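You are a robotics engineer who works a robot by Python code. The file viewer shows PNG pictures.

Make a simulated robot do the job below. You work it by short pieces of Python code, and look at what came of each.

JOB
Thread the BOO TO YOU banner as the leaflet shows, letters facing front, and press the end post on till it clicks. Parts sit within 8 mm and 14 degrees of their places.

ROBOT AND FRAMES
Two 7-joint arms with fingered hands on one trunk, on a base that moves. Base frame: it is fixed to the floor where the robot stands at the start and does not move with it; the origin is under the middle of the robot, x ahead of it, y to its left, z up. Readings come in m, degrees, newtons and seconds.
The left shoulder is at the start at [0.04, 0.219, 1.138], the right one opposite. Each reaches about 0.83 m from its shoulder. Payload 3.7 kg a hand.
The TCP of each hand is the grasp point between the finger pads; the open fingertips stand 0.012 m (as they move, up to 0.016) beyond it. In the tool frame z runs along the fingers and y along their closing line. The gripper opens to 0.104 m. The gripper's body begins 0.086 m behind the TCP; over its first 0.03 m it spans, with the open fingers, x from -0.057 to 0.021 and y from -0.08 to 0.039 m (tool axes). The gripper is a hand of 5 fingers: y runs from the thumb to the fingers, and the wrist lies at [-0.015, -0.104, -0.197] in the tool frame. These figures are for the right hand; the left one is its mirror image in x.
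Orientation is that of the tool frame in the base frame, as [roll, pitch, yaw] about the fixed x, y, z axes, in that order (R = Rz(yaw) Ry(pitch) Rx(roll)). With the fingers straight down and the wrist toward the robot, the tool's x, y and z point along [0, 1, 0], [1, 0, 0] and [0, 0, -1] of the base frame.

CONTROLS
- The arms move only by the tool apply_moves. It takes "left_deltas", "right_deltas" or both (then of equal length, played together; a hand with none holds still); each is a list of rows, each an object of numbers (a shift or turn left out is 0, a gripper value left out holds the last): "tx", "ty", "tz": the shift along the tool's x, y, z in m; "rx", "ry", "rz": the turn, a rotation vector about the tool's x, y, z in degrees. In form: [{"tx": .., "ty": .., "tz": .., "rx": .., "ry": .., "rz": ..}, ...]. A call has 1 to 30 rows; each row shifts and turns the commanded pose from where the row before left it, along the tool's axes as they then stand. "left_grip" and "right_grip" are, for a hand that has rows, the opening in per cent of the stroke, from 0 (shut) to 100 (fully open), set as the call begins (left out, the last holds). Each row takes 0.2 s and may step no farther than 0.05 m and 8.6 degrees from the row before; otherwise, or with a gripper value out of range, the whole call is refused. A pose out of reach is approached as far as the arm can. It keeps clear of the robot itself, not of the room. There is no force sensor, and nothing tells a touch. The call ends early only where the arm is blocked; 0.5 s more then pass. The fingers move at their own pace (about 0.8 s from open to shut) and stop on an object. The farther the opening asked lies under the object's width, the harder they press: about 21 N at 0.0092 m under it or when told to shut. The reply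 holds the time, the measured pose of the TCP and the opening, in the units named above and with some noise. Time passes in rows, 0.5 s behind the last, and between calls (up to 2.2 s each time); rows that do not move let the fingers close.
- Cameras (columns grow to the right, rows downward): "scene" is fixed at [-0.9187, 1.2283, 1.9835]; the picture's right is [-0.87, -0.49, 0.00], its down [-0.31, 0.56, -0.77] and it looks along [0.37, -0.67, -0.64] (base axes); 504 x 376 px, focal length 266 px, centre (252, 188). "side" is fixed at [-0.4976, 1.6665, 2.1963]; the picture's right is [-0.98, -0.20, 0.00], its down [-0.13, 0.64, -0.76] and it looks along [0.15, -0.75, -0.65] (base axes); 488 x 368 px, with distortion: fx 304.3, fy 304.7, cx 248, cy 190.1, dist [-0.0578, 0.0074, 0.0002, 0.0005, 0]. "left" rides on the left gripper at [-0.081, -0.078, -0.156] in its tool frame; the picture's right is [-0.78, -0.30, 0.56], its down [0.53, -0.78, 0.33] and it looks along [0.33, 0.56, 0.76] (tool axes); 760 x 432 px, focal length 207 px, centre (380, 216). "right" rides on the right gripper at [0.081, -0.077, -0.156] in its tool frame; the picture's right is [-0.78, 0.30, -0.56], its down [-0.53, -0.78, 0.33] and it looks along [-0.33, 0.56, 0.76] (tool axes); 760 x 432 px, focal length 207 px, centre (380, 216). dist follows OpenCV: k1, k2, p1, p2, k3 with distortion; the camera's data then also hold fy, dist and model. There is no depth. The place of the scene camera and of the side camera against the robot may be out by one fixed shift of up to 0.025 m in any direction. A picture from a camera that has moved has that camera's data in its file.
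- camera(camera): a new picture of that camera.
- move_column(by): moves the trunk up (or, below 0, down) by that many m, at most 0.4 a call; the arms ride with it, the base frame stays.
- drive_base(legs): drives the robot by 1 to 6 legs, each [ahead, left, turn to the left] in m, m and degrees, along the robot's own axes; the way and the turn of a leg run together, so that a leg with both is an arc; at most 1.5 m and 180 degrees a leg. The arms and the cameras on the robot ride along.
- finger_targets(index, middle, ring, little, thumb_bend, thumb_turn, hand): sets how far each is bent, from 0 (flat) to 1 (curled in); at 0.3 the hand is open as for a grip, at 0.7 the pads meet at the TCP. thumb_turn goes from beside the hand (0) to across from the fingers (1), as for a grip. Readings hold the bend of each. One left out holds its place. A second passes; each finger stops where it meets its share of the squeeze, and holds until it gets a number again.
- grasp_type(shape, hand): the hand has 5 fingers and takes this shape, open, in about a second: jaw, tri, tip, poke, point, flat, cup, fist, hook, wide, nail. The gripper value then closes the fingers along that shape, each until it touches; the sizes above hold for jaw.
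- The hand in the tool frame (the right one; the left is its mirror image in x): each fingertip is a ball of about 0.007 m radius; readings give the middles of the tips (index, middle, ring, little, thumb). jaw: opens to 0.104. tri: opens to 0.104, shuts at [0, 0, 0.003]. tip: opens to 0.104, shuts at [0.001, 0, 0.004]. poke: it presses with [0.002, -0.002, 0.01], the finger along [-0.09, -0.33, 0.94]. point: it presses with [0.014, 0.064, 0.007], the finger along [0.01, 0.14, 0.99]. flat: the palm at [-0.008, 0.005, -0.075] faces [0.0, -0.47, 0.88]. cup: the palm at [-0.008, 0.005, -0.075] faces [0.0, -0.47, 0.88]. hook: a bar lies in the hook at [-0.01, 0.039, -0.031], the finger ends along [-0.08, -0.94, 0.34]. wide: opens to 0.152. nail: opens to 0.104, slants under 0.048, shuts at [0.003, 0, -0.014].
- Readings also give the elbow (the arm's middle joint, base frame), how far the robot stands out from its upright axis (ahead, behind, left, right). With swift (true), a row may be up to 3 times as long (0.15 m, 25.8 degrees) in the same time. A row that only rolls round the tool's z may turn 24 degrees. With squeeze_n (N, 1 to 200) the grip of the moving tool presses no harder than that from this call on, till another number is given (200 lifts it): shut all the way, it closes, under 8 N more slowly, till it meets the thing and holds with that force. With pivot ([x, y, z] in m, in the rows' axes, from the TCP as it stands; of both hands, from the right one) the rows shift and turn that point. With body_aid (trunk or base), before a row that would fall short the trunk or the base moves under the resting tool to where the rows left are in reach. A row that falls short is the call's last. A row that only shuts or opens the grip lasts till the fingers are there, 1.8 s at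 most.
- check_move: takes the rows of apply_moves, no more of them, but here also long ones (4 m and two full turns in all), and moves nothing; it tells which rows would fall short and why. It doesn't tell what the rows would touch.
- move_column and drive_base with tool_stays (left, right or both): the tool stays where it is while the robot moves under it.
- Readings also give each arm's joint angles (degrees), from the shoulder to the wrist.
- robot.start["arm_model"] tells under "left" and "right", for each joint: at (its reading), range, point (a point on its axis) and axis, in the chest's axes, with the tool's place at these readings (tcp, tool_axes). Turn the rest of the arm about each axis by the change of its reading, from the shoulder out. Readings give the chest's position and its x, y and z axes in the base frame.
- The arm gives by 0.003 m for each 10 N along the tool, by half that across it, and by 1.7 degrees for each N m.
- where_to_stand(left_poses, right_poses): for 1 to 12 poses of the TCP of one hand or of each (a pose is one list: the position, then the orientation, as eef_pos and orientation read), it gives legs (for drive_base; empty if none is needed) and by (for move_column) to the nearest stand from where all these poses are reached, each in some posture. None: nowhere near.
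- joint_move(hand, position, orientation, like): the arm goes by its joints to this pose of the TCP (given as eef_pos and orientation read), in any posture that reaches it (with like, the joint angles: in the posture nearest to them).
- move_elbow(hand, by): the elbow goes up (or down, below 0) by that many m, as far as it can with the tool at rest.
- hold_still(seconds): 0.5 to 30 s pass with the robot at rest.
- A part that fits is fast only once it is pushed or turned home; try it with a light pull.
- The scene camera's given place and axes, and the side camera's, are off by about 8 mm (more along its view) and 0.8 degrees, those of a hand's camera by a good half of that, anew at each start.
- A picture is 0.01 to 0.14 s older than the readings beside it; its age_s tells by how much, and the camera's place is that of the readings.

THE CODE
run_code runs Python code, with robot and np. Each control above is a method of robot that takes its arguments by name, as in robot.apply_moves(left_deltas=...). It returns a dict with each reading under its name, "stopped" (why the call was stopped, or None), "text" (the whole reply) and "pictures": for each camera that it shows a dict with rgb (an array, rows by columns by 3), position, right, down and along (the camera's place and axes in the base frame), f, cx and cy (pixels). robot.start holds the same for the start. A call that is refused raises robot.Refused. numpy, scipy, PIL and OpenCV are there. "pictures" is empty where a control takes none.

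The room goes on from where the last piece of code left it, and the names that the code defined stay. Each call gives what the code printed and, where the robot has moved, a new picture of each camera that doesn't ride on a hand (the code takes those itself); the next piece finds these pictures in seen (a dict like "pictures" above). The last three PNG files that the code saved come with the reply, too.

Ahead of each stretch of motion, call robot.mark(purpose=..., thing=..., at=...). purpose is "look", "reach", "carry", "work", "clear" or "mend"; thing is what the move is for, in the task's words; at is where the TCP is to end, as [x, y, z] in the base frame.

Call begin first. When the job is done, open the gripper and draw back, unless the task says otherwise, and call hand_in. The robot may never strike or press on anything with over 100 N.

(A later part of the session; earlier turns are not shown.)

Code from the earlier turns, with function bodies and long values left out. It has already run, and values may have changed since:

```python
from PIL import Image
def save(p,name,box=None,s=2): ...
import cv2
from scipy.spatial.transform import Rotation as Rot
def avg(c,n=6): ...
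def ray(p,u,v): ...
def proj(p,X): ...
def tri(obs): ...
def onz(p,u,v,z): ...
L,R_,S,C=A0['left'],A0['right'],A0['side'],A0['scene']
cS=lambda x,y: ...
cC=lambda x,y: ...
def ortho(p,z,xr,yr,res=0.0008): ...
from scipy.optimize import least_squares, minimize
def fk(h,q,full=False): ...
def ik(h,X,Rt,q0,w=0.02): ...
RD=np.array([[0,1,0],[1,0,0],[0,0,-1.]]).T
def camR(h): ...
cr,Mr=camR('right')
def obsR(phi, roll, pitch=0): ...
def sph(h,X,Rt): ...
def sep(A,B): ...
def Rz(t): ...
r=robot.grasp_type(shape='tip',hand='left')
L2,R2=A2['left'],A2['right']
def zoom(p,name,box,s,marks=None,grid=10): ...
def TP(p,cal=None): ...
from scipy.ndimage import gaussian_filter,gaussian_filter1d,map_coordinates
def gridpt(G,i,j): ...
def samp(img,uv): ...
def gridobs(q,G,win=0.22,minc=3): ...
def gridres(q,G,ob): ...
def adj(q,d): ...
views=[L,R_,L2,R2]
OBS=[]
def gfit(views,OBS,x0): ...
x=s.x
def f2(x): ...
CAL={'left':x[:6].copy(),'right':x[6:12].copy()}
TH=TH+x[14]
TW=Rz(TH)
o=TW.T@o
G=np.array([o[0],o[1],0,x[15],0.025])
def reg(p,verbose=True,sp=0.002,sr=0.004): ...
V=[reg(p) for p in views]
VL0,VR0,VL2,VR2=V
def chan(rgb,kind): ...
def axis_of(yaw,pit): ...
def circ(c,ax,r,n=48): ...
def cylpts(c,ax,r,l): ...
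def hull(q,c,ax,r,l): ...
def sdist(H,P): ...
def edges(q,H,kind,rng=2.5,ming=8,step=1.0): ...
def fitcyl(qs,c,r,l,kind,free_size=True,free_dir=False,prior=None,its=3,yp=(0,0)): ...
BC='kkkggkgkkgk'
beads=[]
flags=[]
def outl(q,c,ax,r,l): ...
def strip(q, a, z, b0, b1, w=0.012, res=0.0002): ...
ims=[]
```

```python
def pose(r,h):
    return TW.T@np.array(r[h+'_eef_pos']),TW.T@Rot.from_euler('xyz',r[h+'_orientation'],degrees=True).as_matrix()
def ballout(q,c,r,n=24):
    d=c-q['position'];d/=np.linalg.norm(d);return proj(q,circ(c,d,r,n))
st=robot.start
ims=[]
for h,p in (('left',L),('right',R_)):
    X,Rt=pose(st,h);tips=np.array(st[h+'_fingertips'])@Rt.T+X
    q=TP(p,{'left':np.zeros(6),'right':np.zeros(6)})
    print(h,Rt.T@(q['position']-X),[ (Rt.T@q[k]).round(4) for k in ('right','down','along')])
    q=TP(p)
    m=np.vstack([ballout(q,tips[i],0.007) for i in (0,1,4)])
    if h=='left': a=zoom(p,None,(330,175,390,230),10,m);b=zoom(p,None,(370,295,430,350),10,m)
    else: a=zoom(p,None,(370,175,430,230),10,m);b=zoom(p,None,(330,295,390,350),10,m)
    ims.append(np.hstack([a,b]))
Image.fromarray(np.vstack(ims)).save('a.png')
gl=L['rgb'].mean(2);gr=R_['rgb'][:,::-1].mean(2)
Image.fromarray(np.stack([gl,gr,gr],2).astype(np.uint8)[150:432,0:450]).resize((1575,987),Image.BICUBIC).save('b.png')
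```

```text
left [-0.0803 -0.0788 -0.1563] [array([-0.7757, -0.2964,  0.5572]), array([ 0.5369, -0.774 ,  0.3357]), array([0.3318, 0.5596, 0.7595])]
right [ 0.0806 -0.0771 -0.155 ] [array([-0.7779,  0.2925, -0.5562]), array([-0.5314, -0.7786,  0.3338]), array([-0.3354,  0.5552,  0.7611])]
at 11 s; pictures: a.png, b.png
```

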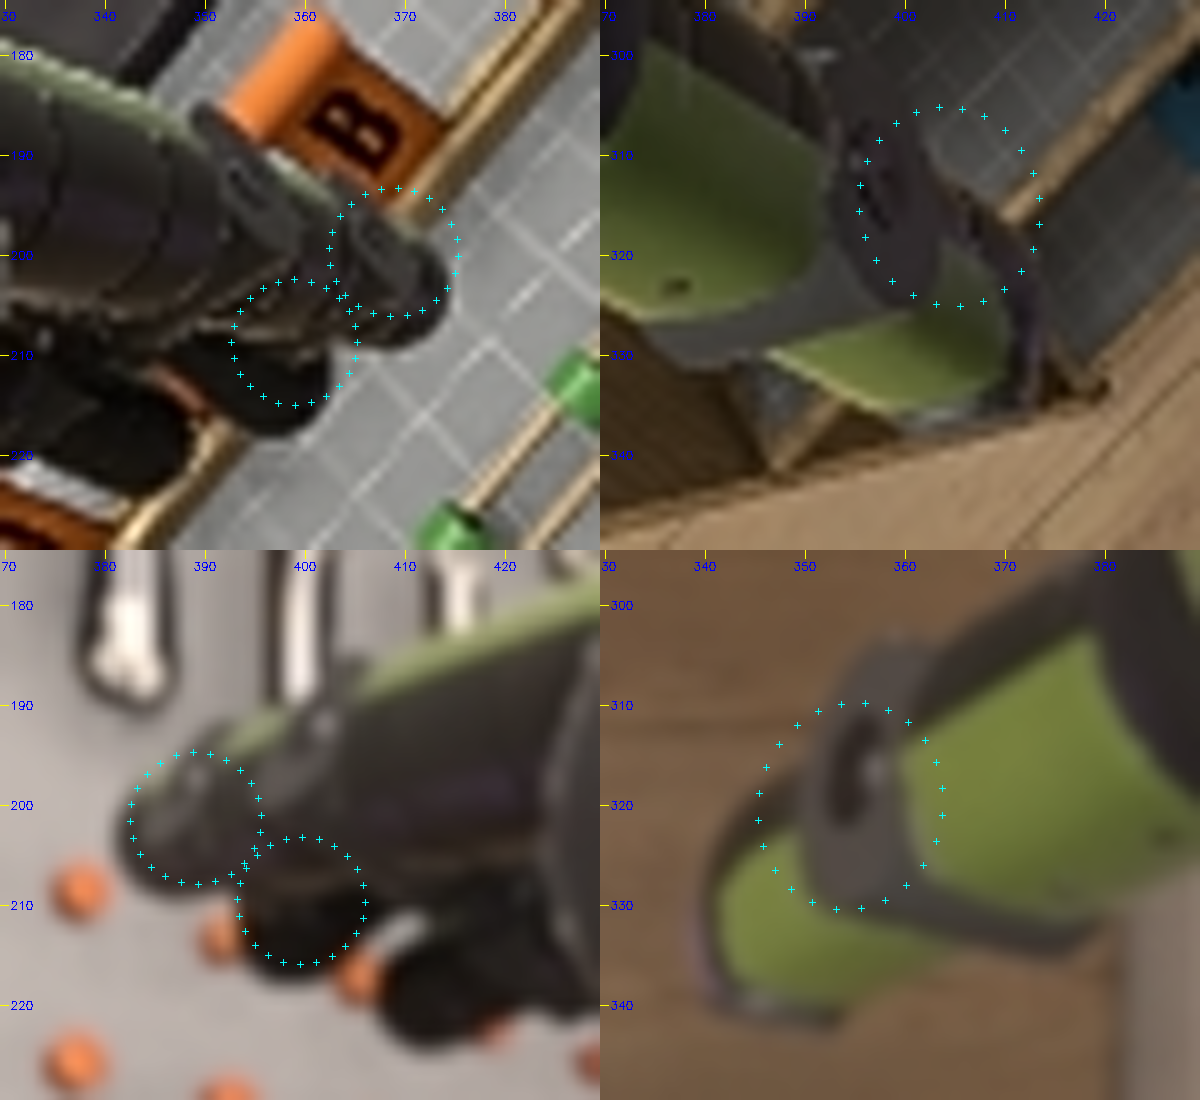

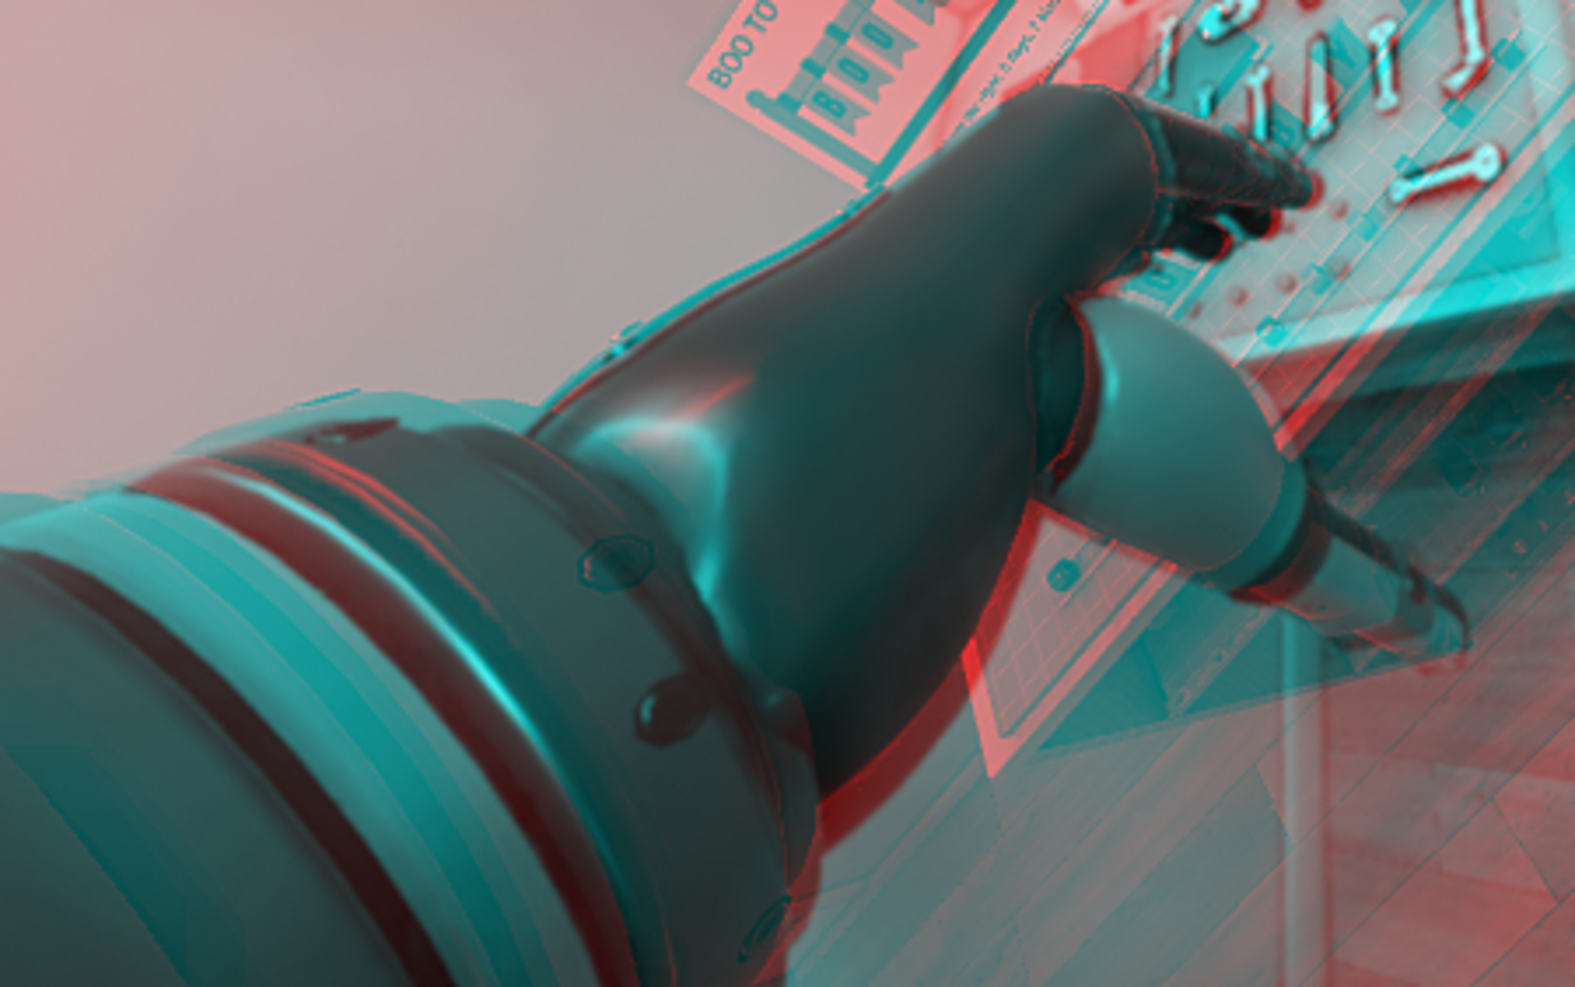

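```python
from scipy.spatial.transform import Slerp
from scipy.interpolate import CubicSpline, PchipInterpolator
last=r
CMD={h:pose(r,h) for h in ('left','right')}
print(CMD)
def rows_from(start,poses):
    X,Rt=start;rows=[]
    for X2,R2_ in poses:
        t=Rt.T@(X2-X);w=np.degrees(Rot.from_matrix(Rt.T@R2_).as_rotvec())
        rows.append(dict(zip(('tx','ty','tz','rx','ry','rz'),[float(round(v,6)) for v in np.r_[t,w]])));X,Rt=X2,R2_
    return rows
def bez(P,n=200):
    P=np.array(P,float);t=np.linspace(0,1,n)[:,None];from math import comb
    k=len(P)-1;return sum(comb(k,i)*(1-t)**(k-i)*t**i*P[i] for i in range(k+1))
def timed(curve,R0,R1,n=None,vmax=0.04,wmax=7.0,ramp=0.3):
    sl=np.r_[0,np.cumsum(np.linalg.norm(np.diff(curve,axis=0),axis=1))];ang=np.degrees(Rot.from_matrix(R0.T@R1).magnitude())
    if n is None: n=max(2,int(np.ceil(max(sl[-1]/vmax,ang/wmax)/(1-ramp))))
    t=(np.arange(n)+0.5)/n;v=np.minimum(1,np.minimum(t,1-t)/ramp);s=np.cumsum(v)/v.sum();s[-1]=1
    sp=Slerp([0,1],Rot.from_matrix([R0,R1]))
    return [(np.array([np.interp(u*sl[-1],sl,curve[:,k]) for k in range(3)]),sp(min(u,1)).as_matrix()) for u in s]
def go(left=None,right=None,**kw):
    global last
    a={}
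    if left is not None: a['left_deltas']=rows_from(CMD['left'],left)
    if right is not None: a['right_deltas']=rows_from(CMD['right'],right)
    last=robot.apply_moves(**a,**kw)
    for h,p in (('left',left),('right',right)):
        if p is None: continue
        CMD[h]=p[-1];X,Rt=pose(last,h)
        print(h,'t',last['time_s'],'at',X.round(4),'err mm',((X-p[-1][0])*1000).round(1),'deg',np.degrees(Rot.from_matrix(Rt@p[-1][1].T).as_rotvec()).round(1),'w',last[h+'_width'])
    if last['stopped']: print('STOPPED',last['stopped'],last['text']);raise RuntimeError('stopped')
    return last
def mark(purpose,thing,X): robot.mark(purpose=purpose,thing=thing,at=[float(v) for v in TW@np.array(X)])
u,v=300,55
d=Mr[2]+Mr[0]*(u-380)/207+Mr[1]*(v-216)/207;d/=np.linalg.norm(d)
RO=Rot.from_euler('y',88,degrees=True).as_matrix()@Rot.align_vectors([[0,1,0]],[d])[0].as_matrix()
q=TP(R2);X,Rt=CMD['right'];crt=Rt.T@(q['position']-X);print(crt)
XO=np.array([0.8033,-0.045,0.996])-RO@crt;print(XO,RO)
pr=timed(bez([CMD['right'][0],CMD['right'][0]+[0.08,-0.05,0.05],XO+[-0.06,-0.03,0.04],XO]),CMD['right'][1],RO)
pl=timed(bez([CMD['left'][0],[0.53,0.399,1.08],[0.5594,0.3992,1.0],[0.5594,0.3992,0.925]]),CMD['left'][1],RD,n=len(pr))
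print(len(pr))
post=(np.array([[0.602,-0.02,z] for z in np.arange(0.89,1.015,0.01)]),np.full(13,0.01))
for (X,Rt),(X2,R2_) in zip(pr,pl):
    s=sph('right',X,Rt);print(X.round(3),round(sep(s,post),3),round((s[0][:,2]-s[1]).min(),3),round(sep(s,sph('left',X2,R2_)),3),round((((0.885+(s[0][:,2]-0.885)*0.45)-s[0][:,0])*0.91-s[1]).min(),3))
print(robot.check_move(left_deltas=rows_from(CMD['left'],pl),right_deltas=rows_from(CMD['right'],pr))['text'])
print('leaflet top right',tri([(VL0,272,59.5),(VR2,452.5,63)]),'bottom right',tri([(VL2,464.8,59.5),(VR2,368.5,169.5)]))
print('skel top left',tri([(VR2,514,135.5),(VR0,395,-8)]),onz(VR0,349,104,0.875))
```

```text
{'left': (array([0.4537, 0.3967, 1.1059]), array([[ 0.007 ,  1.    , -0.0018],
       [ 1.    , -0.007 , -0.0052],
       [-0.0052, -0.0017, -1.    ]])), 'right': (array([0.5949, 0.1222, 1.1166]), array([[ 0.0105,  0.9999, -0.0018],
       [ 0.9999, -0.0105, -0.0017],
       [-0.0017, -0.0017, -1.    ]]))}
[ 0.0804 -0.079  -0.1531]
[0.8917 0.0771 1.112 ] [[-0.0539 -0.5509  0.8329]
 [ 0.2884  0.7899  0.5411]
 [-0.956   0.2694  0.1163]]
28
[0.596 0.122 1.117] 0.14 1.1 0.112 0.315
[0.598 0.12  1.118] 0.14 1.101 0.11 0.314
[0.602 0.118 1.121] 0.141 1.104 0.108 0.312
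[0.607 0.115 1.123] 0.141 1.107 0.105 0.31
[0.614 0.111 1.127] 0.141 1.11 0.102 0.306
[0.623 0.107 1.13 ] 0.142 1.114 0.101 0.302
[0.634 0.102 1.134] 0.143 1.118 0.102 0.296
[0.647 0.097 1.138] 0.146 1.123 0.105 0.289
[0.662 0.091 1.142] 0.15 1.126 0.113 0.28
[0.677 0.086 1.144] 0.156 1.129 0.123 0.271
[0.693 0.082 1.146] 0.158 1.132 0.136 0.261
[0.708 0.078 1.148] 0.153 1.133 0.151 0.249
[0.724 0.074 1.148] 0.148 1.134 0.168 0.235
[0.74  0.071 1.148] 0.138 1.118 0.187 0.221
[0.756 0.069 1.148] 0.11 1.1 0.207 0.207
[0.772 0.067 1.147] 0.083 1.082 0.229 0.192
[0.788 0.065 1.145] 0.058 1.064 0.251 0.177
[0.804 0.064 1.142] 0.04 1.047 0.275 0.162
[0.82  0.064 1.139] 0.034 1.03 0.299 0.146
[0.836 0.065 1.135] 0.045 1.014 0.322 0.131
[0.85  0.066 1.131] 0.064 1.0 0.332 0.117
[0.862 0.068 1.127] 0.086 0.989 0.34 0.104
[0.871 0.07  1.123] 0.106 0.98 0.348 0.094
[0.879 0.072 1.119] 0.124 0.973 0.354 0.086
[0.885 0.074 1.116] 0.135 0.967 0.358 0.08
[0.889 0.076 1.114] 0.142 0.964 0.361 0.075
[0.891 0.077 1.112] 0.146 0.961 0.363 0.073
[0.892 0.077 1.112] 0.147 0.961 0.363 0.072
right hand would fall short: row 19, 20, 21, 22, 23, 24, 26 (row 19: joint 5, 7 at its end (1 is at the shoulder); short by 0.017 m and 8.0 degrees; another posture of the arm reaches the last pose; with body_aid the robot looks for a place from which the rows are in reach)
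left fingertips at the last pose, as now bent (base frame): [[0.455, 0.578, 0.924], [0.394, 0.566, 0.973], [0.385, 0.58, 0.981], [0.38, 0.59, 0.987], [0.343, 0.54, 0.924]]
right fingertips at the last pose, as now bent (base frame): [[0.773, 0.399, 1.123], [0.776, 0.396, 1.139], [0.776, 0.389, 1.155], [0.768, 0.369, 1.167], [0.865, 0.331, 1.097]]
leaflet top right (array([1.0533, 0.1018, 1.1294]), [0.9, 0.9]) bottom right (array([0.9203, 0.0972, 0.8607]), [0.4, 0.4])
skel top left (array([ 1.0459, -0.1285,  1.1125]), [18.5, 18.5]) [ 0.902  -0.1326  0.875 ]
at 13 s; pictures: scene, side
```

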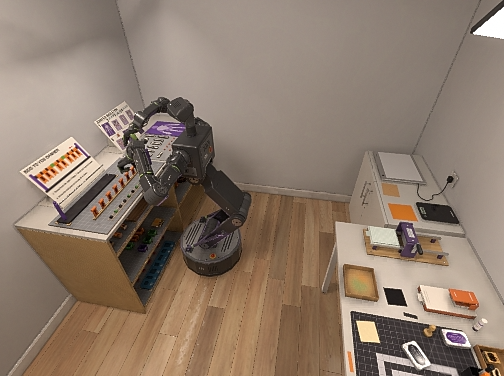

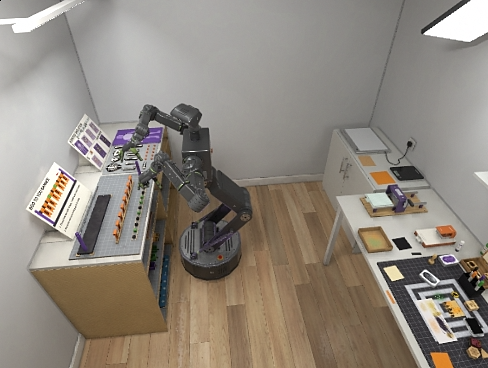

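```python
def chest(r): return TW.T@np.array(r['chest position']),TW.T@np.array(r['chest axes']).T
cp,cR=chest(last)
def fkT(h,q):
    X,Rt,pts=fk(h,q,True);return cp+cR@X,cR@Rt,[cp+cR@p for p in pts]
def ikT(h,X,Rt,q0): return ik(h,cR.T@(X-cp),cR.T@Rt,q0)
q0=np.array(last['right_joint angles']);print(fkT('right',q0)[0],CMD['right'][0])
q1,e,er,mg=ikT('right',XO,RO,np.array([75,15,-64,43,-10,44,2.]));print(q1,e,er,mg)
def jpath(h,q0,q1,X1,R1,n,lift=None,ramp=0.25):
    t=(np.arange(n)+0.5)/n;v=np.minimum(1,np.minimum(t,1-t)/ramp);s=np.cumsum(v)/v.sum()
    Xa,Ra,_=fkT(h,q0);Xb,Rb,_=fkT(h,q1);X0,R0=CMD[h]
    wa=Rot.from_matrix(R0@Ra.T).as_rotvec();wb=Rot.from_matrix(R1@Rb.T).as_rotvec();out=[]
    for u in s:
        X,Rt,_=fkT(h,q0+(q1-q0)*u)
        X=X+(1-u)*(X0-Xa)+u*(X1-Xb)+(0 if lift is None else np.array(lift)*4*u*(1-u))
        out.append((X,Rot.from_rotvec((1-u)*wa+u*wb).as_matrix()@Rt))
    out[-1]=(X1,R1);return out
pr=jpath('right',q0,q1,XO,RO,26)
pl=timed(bez([CMD['left'][0],[0.53,0.399,1.08],[0.5594,0.3992,1.0],[0.5594,0.3992,0.925]]),CMD['left'][1],RD,n=len(pr))
rows=rows_from(CMD['right'],pr)
for (X,Rt),(X2,R2_),w in zip(pr,pl,rows):
    s=sph('right',X,Rt);print(X.round(3),round(sep(s,post),3),round((s[0][:,2]-s[1]).min(),3),round(sep(s,sph('left',X2,R2_)),3),round((((0.885+(s[0][:,2]-0.885)*0.45)-s[0][:,0])*0.91-s[1]).min(),3),round(np.linalg.norm([w['tx'],w['ty'],w['tz']]),3),round(np.linalg.norm([w['rx'],w['ry'],w['rz']]),1))
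try: print(robot.check_move(left_deltas=rows_from(CMD['left'],pl),right_deltas=rows)['text'])
except Exception as ex: print(ex)
```

```text
[0.5945 0.1206 1.1186] [0.5949 0.1222 1.1166]
[ 74.1608  15.6973 -62.8336  44.0427 -10.4683  47.2237   0.3337] 0.00013351864254736314 5.060770739562939e-05 38.69725895894881
[0.595 0.123 1.116] 0.139 1.099 0.113 0.315 0.001 0.8
[0.594 0.126 1.114] 0.138 1.097 0.115 0.314 0.004 2.4
[0.592 0.131 1.111] 0.137 1.094 0.12 0.312 0.006 4.1
[0.59  0.139 1.109] 0.136 1.09 0.127 0.311 0.008 5.8
[0.588 0.148 1.106] 0.136 1.087 0.138 0.309 0.01 7.5
[0.587 0.16  1.105] 0.138 1.085 0.154 0.308 0.012 9.3
[0.586 0.173 1.107] 0.142 1.079 0.175 0.308 0.013 11.1
[0.588 0.186 1.111] 0.149 1.077 0.179 0.307 0.013 11.3
[0.592 0.197 1.117] 0.15 1.077 0.175 0.304 0.014 11.4
[0.599 0.206 1.125] 0.152 1.079 0.163 0.3 0.014 11.5
[0.609 0.214 1.135] 0.155 1.083 0.152 0.278 0.016 11.7
[0.623 0.219 1.144] 0.159 1.089 0.147 0.251 0.017 11.8
[0.64  0.221 1.154] 0.163 1.095 0.149 0.224 0.019 11.9
[0.66  0.22  1.162] 0.167 1.103 0.154 0.199 0.022 12.0
[0.683 0.216 1.169] 0.17 1.107 0.162 0.177 0.024 12.1
[0.708 0.209 1.174] 0.171 1.11 0.176 0.156 0.026 12.1
[0.735 0.199 1.175] 0.166 1.103 0.195 0.138 0.029 12.2
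[0.763 0.185 1.174] 0.159 1.076 0.219 0.124 0.031 12.3
[0.791 0.167 1.168] 0.153 1.049 0.248 0.112 0.034 12.3
[0.82  0.147 1.159] 0.149 1.023 0.279 0.102 0.036 12.3
[0.843 0.128 1.148] 0.147 1.002 0.304 0.096 0.032 10.4
[0.861 0.111 1.137] 0.146 0.987 0.325 0.093 0.028 8.5
[0.875 0.096 1.127] 0.146 0.975 0.341 0.09 0.022 6.6
[0.884 0.086 1.119] 0.147 0.967 0.353 0.081 0.016 4.7
[0.89  0.079 1.114] 0.147 0.962 0.361 0.074 0.01 2.8
[0.892 0.077 1.112] 0.147 0.961 0.363 0.072 0.003 0.9
every row is in reach
left fingertips at the last pose, as now bent (base frame): [[0.455, 0.578, 0.924], [0.394, 0.566, 0.973], [0.385, 0.58, 0.981], [0.38, 0.59, 0.987], [0.343, 0.539, 0.924]]
right fingertips at the last pose, as now bent (base frame): [[0.774, 0.4, 1.122], [0.776, 0.397, 1.139], [0.776, 0.39, 1.155], [0.768, 0.37, 1.166], [0.865, 0.331, 1.096]]
at 16 s; pictures: scene, side
```

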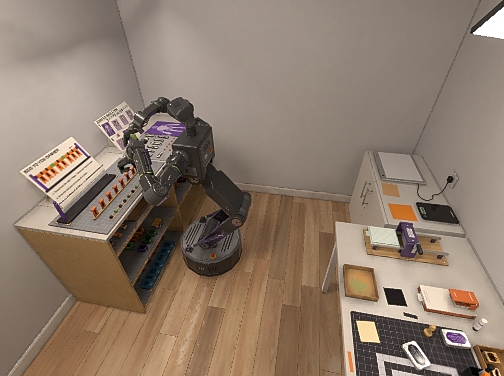

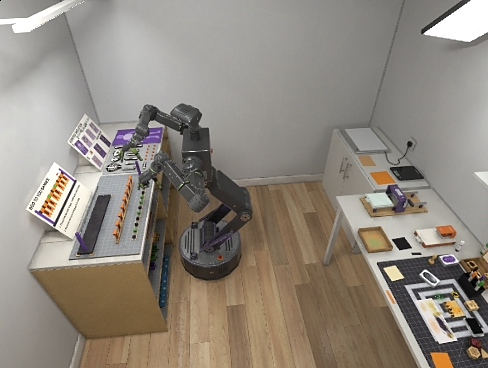

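```python
def resample(poses,n,ramp=0.2,wl=0.25):
    d=[np.hypot(np.linalg.norm(b[0]-a[0]),wl*Rot.from_matrix(a[1].T@b[1]).magnitude()) for a,b in zip(poses[:-1],poses[1:])]
    sl=np.r_[0,np.cumsum(d)];sl=sl+np.arange(len(sl))*1e-9
    t=(np.arange(n)+0.5)/n;v=np.minimum(1,np.minimum(t,1-t)/ramp);s=np.clip(np.cumsum(v)/v.sum()*sl[-1],0,sl[-1])
    sp=Slerp(sl,Rot.from_matrix([p[1] for p in poses]));P=np.array([p[0] for p in poses])
    out=[(np.array([np.interp(u,sl,P[:,k]) for k in range(3)]),sp(u).as_matrix()) for u in s];out[-1]=poses[-1];return out
jp=[CMD['right']]+jpath('right',q0,q1,XO,RO,80,ramp=1e-3)
geo=Slerp([0,1],Rot.from_matrix([CMD['right'][1],RO]))
cands={}
for lam in (0.25,0.45,0.65):
    ps=[]
    for k,(X,Rt) in enumerate(jp):
        u=k/80;Rg=geo(u).as_matrix();Rb=Rot.from_rotvec(lam*Rot.from_matrix(Rt@Rg.T).as_rotvec()).as_matrix()@Rg
        Xg=CMD['right'][0]*(1-u)+XO*u+np.array([0,0,0.05])*4*u*(1-u)
        ps.append((Xg*(1-lam)+X*lam,Rb))
    pr=resample(ps,27);rows=rows_from(CMD['right'],pr);cands[lam]=pr
    print(lam,max(np.linalg.norm([w['rx'],w['ry'],w['rz']]) for w in rows),sum(np.linalg.norm([w['rx'],w['ry'],w['rz']]) for w in rows),min(sep(sph('right',*p),post) for p in pr))
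    print(robot.check_move(right_deltas=rows)['text'][:250])
```

```text
0.25 8.297416166621389 138.45777979946047 0.033355134568143645
right hand would fall short: row 15, 16, 17, 18, 19, 20, 21, 22, 23, 24, 25, 26 (row 15: joint 5 at its end (1 is at the shoulder); short by 0.0 m and 8.0 degrees; another posture of the arm reaches the last pose; with body_aid the robot looks for a 
0.45 11.527224590160852 192.98242308024317 0.01611844356217894
right hand would fall short: row 14, 15, 16, 17, 18, 19, 20, 21, 22, 23, 24, 25, 26, 27 (row 14: joint 5 at its end (1 is at the shoulder); short by 0.003 m and 7.0 degrees; another posture of the arm reaches the last pose; with body_aid the robot lo
0.65 12.197684330591606 231.68820122092134 0.08102365711266842
every row is in reach
right fingertips at the last pose, as now bent (base frame): [[0.773, 0.4, 1.122], [0.776, 0.397, 1.139], [0.776, 0.389, 1.155], [0.768, 0.369, 1.166], [0.865, 0.331, 1.096]]
at 18 s; pictures: scene, side
```

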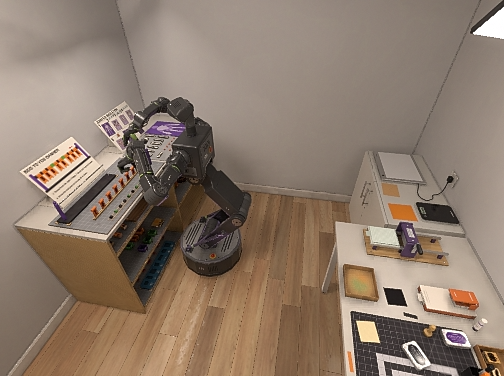

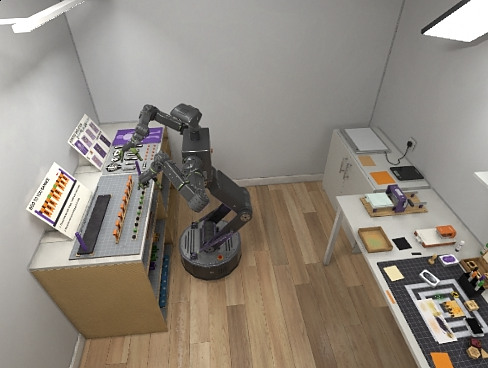

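```python
pr=resample(jp,36,ramp=0.12,wl=1.0)
for k,(X,Rt) in enumerate(pr):
    d=Mr@(Rt.T@(np.array([0.5594,0.3992,0.925])-(X+Rt@cr)));d2=Mr@(Rt.T@(np.array([0.803,0.197,0.996])-(X+Rt@cr)))
    print(k,(X+Rt@cr).round(3),np.round([380+207*d[0]/d[2],216+207*d[1]/d[2],d[2]*1000]),np.round([380+207*d2[0]/d2[2],216+207*d2[1]/d2[2],d2[2]*1000]))
```

```text
0 [0.521 0.204 1.273] [ 71. 200. 224.] [344. 143. 370.]
1 [0.526 0.204 1.276] [ 87. 206. 233.] [347. 141. 368.]
2 [0.534 0.203 1.28 ] [111. 214. 249.] [353. 138. 364.]
3 [0.547 0.202 1.284] [141. 223. 270.] [359. 132. 357.]
4 [0.563 0.199 1.289] [173. 230. 295.] [366. 124. 347.]
5 [0.58  0.195 1.293] [201. 235. 319.] [372. 116. 336.]
6 [0.597 0.19  1.296] [225. 238. 341.] [377. 106. 323.]
7 [0.614 0.184 1.297] [246. 239. 363.] [380.  95. 308.]
8 [0.631 0.177 1.296] [265. 238. 383.] [382.  84. 294.]
9 [0.649 0.169 1.295] [283. 236. 401.] [382.  72. 278.]
10 [0.666 0.16  1.291] [298. 233. 417.] [381.  60. 263.]
11 [0.682 0.151 1.286] [312. 229. 432.] [378.  48. 248.]
12 [0.699 0.141 1.28 ] [325. 224. 445.] [373.  37. 234.]
13 [0.714 0.131 1.272] [337. 218. 455.] [367.  26. 220.]
14 [0.728 0.12  1.263] [348. 211. 464.] [359.  16. 207.]
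15 [0.742 0.109 1.252] [358. 203. 471.] [350.   8. 196.]
16 [0.755 0.098 1.241] [367. 195. 475.] [339.   2. 186.]
17 [0.766 0.087 1.228] [375. 186. 477.] [328.  -1. 177.]
18 [0.776 0.076 1.214] [382. 176. 477.] [317.  -2. 170.]
19 [0.785 0.066 1.2  ] [388. 165. 474.] [306.   1. 164.]
20 [0.793 0.055 1.185] [394. 153. 469.] [296.   6. 161.]
21 [0.799 0.045 1.169] [399. 140. 462.] [288.  14. 158.]
22 [0.804 0.035 1.154] [403. 125. 453.] [282.  24. 157.]
23 [0.808 0.025 1.138] [406. 110. 441.] [278.  35. 158.]
24 [0.811 0.016 1.122] [408.  93. 428.] [276.  45. 159.]
25 [0.813 0.008 1.106] [409.  74. 411.] [277.  55. 162.]
26 [ 0.813 -0.     1.09 ] [409.  53. 393.] [279.  64. 165.]
27 [ 0.813 -0.008  1.074] [408.  29. 373.] [282.  71. 168.]
28 [ 0.812 -0.015  1.06 ] [404.   1. 350.] [286.  75. 172.]
29 [ 0.81  -0.022  1.045] [399. -30. 326.] [290.  77. 176.]
30 [ 0.808 -0.028  1.031] [390. -67. 300.] [294.  76. 179.]
31 [ 0.806 -0.034  1.018] [ 378. -112.  272.] [297.  73. 182.]
32 [ 0.803 -0.039  1.008] [ 365. -156.  248.] [299.  68. 184.]
33 [ 0.801 -0.042  1.001] [ 352. -194.  230.] [299.  63. 184.]
34 [ 0.8   -0.044  0.997] [ 344. -219.  219.] [299.  60. 185.]
35 [ 0.8   -0.045  0.996] [ 340. -228.  215.] [299.  59. 185.]
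at 18 s; pictures: none, as the robot has not moved
```

```python
pr=resample(jp,36,ramp=0.12,wl=1.0)
mid=pr[24];km=int(np.argmin([np.linalg.norm(p[0]-mid[0])+Rot.from_matrix(p[1].T@mid[1]).magnitude() for p in jp]))
pr1=resample(jp[:km+1],25,ramp=0.16,wl=1.0);jp2=jp[km:]
pl=timed(bez([CMD['left'][0],[0.53,0.399,1.08],[0.5594,0.3992,1.0],[0.5594,0.3992,0.925]]),CMD['left'][1],RD,n=25)
print(max(np.linalg.norm([w['rx'],w['ry'],w['rz']]) for w in rows_from(CMD['right'],pr1)))
mark('reach','first black bead',pl[-1][0])
r=go(pl,pr1,left_grip=30,right_grip=6)
print(r['text'])
A3={c:dict(avg(c,6),cam=c) for c in ['left','right']};A3['r']=r
save(A3['left'],'l.png');save(A3['right'],'r.png')
```

```text
7.963506461080697
left t 24.6 at [0.5602 0.3995 0.9262] err mm [0.8 0.3 1.2] deg [-0.1 -0.1 -0.2] w 0.0308
right t 24.6 at [0.7535 0.1895 1.1759] err mm [ 1.  -0.5  1.2] deg [ 0.   0.2 -0.1] w 0.0065
time_s: 24.6
left_eef_pos: [0.3996, 0.5601, 0.9262]
left_orientation: [179.9, 0.1, 108.8]
left_width: 0.0308
left_shape: tip
left_bend: [0.57, 0.93, 0.95, 0.96, 0.57, 1.0]
left_fingertips: [[0.0002, 0.0236, 0.0047], [0.0086, -0.003, -0.0474], [0.025, -0.0074, -0.0548], [0.0366, -0.0077, -0.0617], [-0.0003, -0.0224, 0.0025]]
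left_joint angles: [41.1, 89.3, -44.0, 135.8, 58.2, -64.1, 54.0]
left_elbow: [0.0302, 0.6571, 1.1348]
right_eef_pos: [0.6507, 0.4245, 1.1759]
right_orientation: [-64.3, 43.7, 18.5]
right_width: 0.0065
right_shape: jaw
right_bend: [0.68, 0.68, 0.67, 0.67, 0.68, 1.0]
right_fingertips: [[0.0054, 0.0099, 0.0051], [-0.0113, 0.0103, 0.0029], [-0.0282, 0.0109, 0.0009], [-0.0426, 0.0127, -0.012], [0.0003, -0.0103, 0.0025]]
right_joint angles: [79.5, 11.8, -54.9, 60.0, -48.2, 64.5, -16.7]
right_elbow: [0.5537, -0.015, 1.0928]
left joints allow a turn about the tool's z of: [220.0, -50.0]
right joints allow a turn about the tool's z of: [190.0, -100.0]
trunk travel left (down, up): [-0.375, 0.096]
robot x, y, heading: [0.1365, 0.1295, 18.7]
stands out: [0.63, 0.359, 0.605, 0.346]
chest position: [0.1374, 0.1322, 1.1376]
chest axes: [[0.9489, 0.3155, -0.0017], [-0.3155, 0.9489, -0.0016], [0.0012, 0.0021, 1.0]]
at 25 s; pictures: scene, side, l.png, r.png
```

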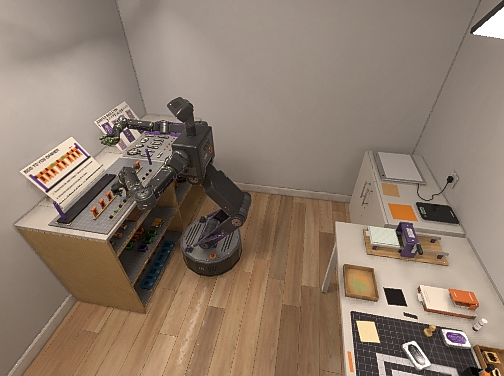

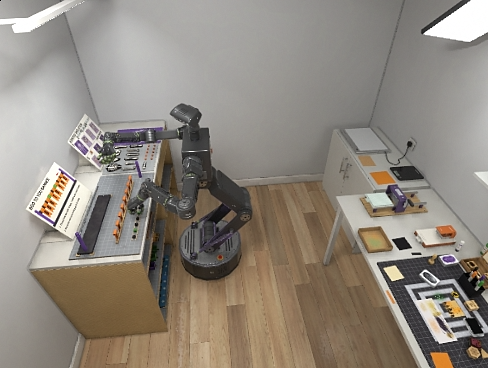

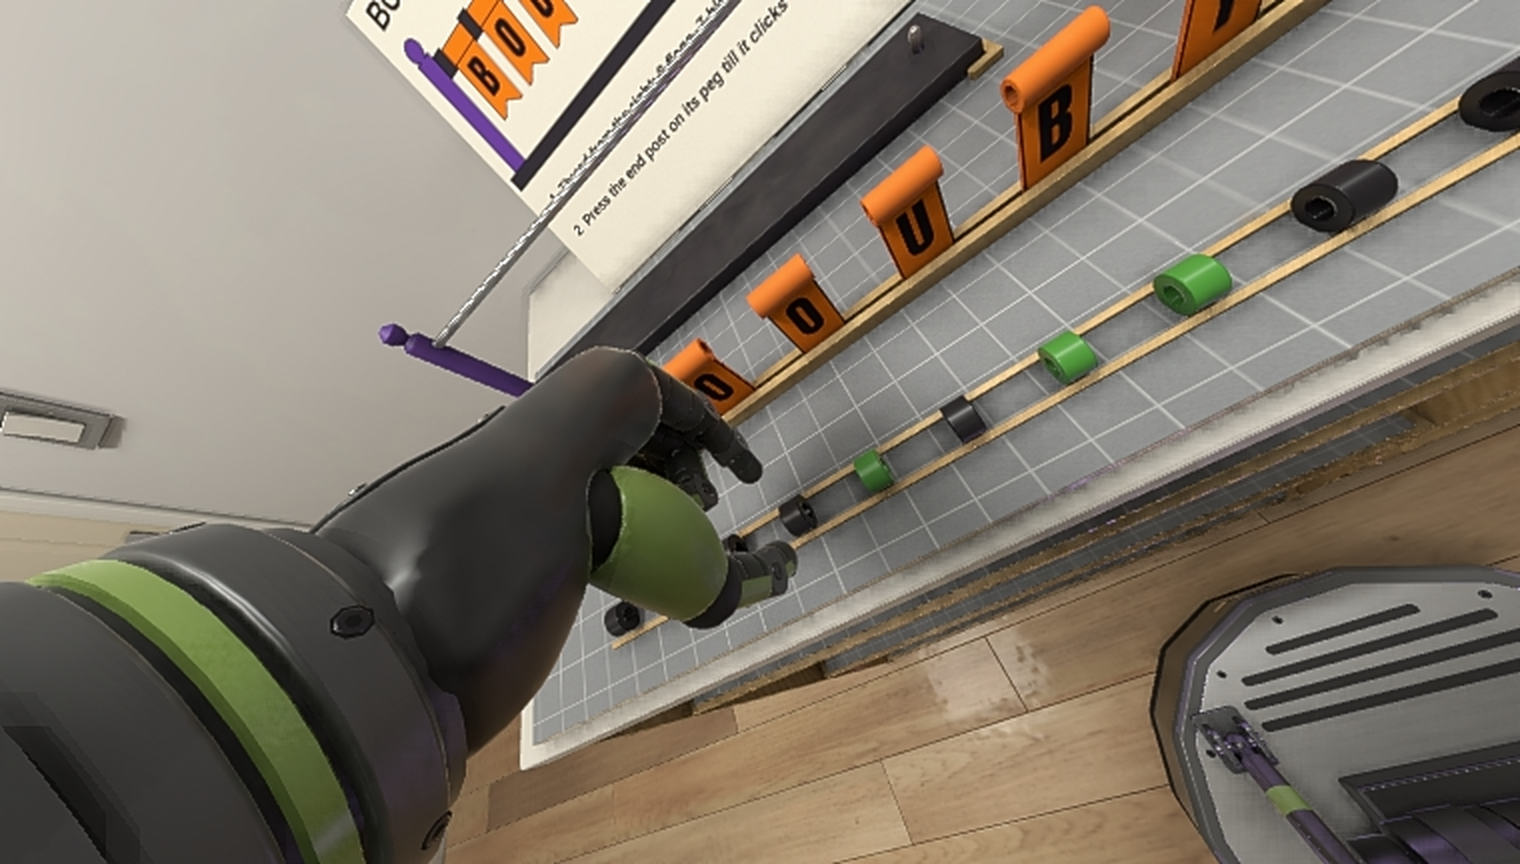

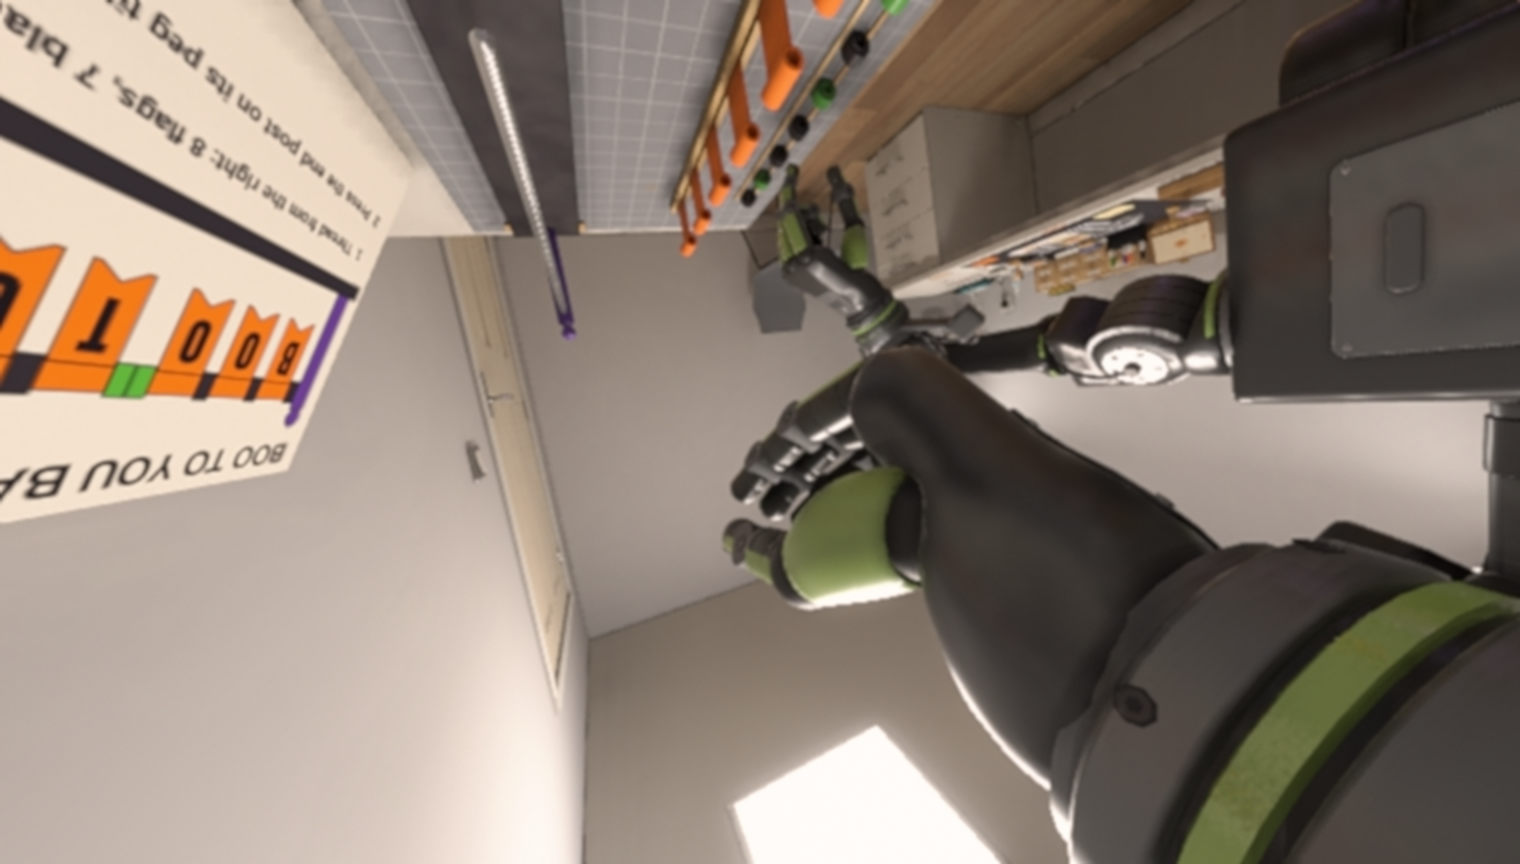

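```python
VL3=reg(A3['left'],sp=0.004,sr=0.006);VR3=reg(A3['right'],sp=0.004,sr=0.006)
views=[L,R_,L2,R2,A3['left'],A3['right']];OBS=[v['ob'] for v in V+[VL3,VR3]]
def gfit2(views,OBS,free_s=True):
    n=len(views)
    def f(x):
        cal={'left':x[:6],'right':x[6:12]};g=x[12:17].copy()
        if not free_s: g[4]=0.025
        nz=x[17:].reshape(n,6)
        return np.concatenate([gridres(adj(TP(p,cal),d),g,ob)/0.15 for p,ob,d in zip(views,OBS,nz)]+[x[:3]/0.003,x[6:9]/0.003,x[3:6]/0.006,x[9:12]/0.006,(nz/np.array([.0006]*3+[.002]*3)).ravel(),[(x[16]-0.025)/0.001]])
    m=sum(len(o) for o in OBS)
    def ff(x):
        r=f(x);r[:m]=np.sign(r[:m])*np.sqrt(2*(np.sqrt(1+r[:m]**2)-1));return r
    s=least_squares(ff,np.r_[CAL['left'],CAL['right'],G,np.zeros(6*n)],x_scale=0.001)
    C=np.linalg.inv(s.jac.T@s.jac);sd=np.sqrt(np.diag(C));x=s.x
    print('L',(x[:3]*1e3).round(1),np.degrees(x[3:6]).round(2),'R',(x[6:9]*1e3).round(1),np.degrees(x[9:12]).round(2),'G',(x[12:17]*1e3).round(2),'cost',s.cost)
    print('sd',(sd[:17]*1e3).round(2));print((x[17:].reshape(n,6)*1e3).round(1))
    return x
x=gfit2(views,OBS);x=gfit2(views,OBS,False)
```

```text
reg left 94 [-2.  -1.1 -0.3] [ 0.09 -0.29  0.03] 0.035
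reg right 58 [7.8 0.  3. ] [-0.14  0.16  0.18] 0.065
L [ 0.4  8.  -1.8] [0.09 0.18 0.08] R [-4.5  3.6 -1.6] [-0.18  0.16  0.02] G [799.75 197.09  -2.28 876.41  25.01] cost 479.9904776174015
sd [0.94 0.85 1.59 1.39 1.3  1.54 1.38 0.94 1.1  1.46 1.18 1.51 0.92 1.47 1.41 1.3  0.04]
[[-0.   0.4 -0.5 -0.  -0.2  1. ]
 [-0.2 -0.9 -0.8 -0.3  0.4  1.6]
 [ 0.7  0.3 -0.6 -1.3  1.3 -1.1]
 [-0.   0.7  0.8 -0.2 -0.1 -1.8]
 [-0.9 -0.5  1.1  1.  -1.  -0.2]
 [ 0.4 -0.   0.  -0.3  0.2 -0.1]]
L [ 0.4  7.9 -1.8] [0.09 0.18 0.08] R [-4.5  3.6 -1.5] [-0.18  0.16  0.02] G [799.64 197.03  -2.29 876.57  25.  ] cost 480.0421429391395
sd [0.93 0.74 1.57 1.39 1.3  1.54 1.38 0.93 1.05 1.46 1.18 1.51 0.87 1.45 1.41 1.22 1.  ]
[[ 0.1  0.5 -0.6  0.  -0.3  1. ]
 [-0.1 -0.8 -0.8 -0.3  0.4  1.6]
 [ 0.7  0.3 -0.6 -1.3  1.4 -1.1]
 [-0.1  0.7  0.8 -0.2 -0.1 -1.8]
 [-0.9 -0.6  1.2  0.9 -1.  -0.2]
 [ 0.3 -0.   0.  -0.3  0.3 -0.1]]
at 25 s; pictures: none, as the robot has not moved
```

```python
AX=axis_of(0,0)
BE=[np.array([0.5594,0.0682+i*0.04724,0.8875]) for i in range(11)]
FL=[np.array([0.648,0.0636+i*0.0689,0.943]) for i in range(8)]
def tipsT(r,h='left'):
    X,Rt=pose(r,h);return np.array(r[h+'_fingertips'])@Rt.T+X
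def scene_marks(q,r):
    m=[outl(q,b,AX,0.009,0.012) for b in BE]+[outl(q,b,AX,0.0065,0.032) for b in FL]+[ballout(q,t,0.007,12) for t in tipsT(r)[[0,4]]]+[proj(q,[[0.8033,b,0.996] for b in np.arange(0.197,0.6,0.02)])]
    return np.vstack(m)
zoom(VR3,'a.png',(320,0,460,140),8,scene_marks(VR3,A3['r']))
zoom(VL3,'b.png',(320,150,500,320),7,scene_marks(VL3,A3['r']))
zoom(VR3,'c.png',(200,0,320,180),7,scene_marks(VR3,A3['r']))
```

```text
at 25 s; pictures: a.png, b.png, c.png
```

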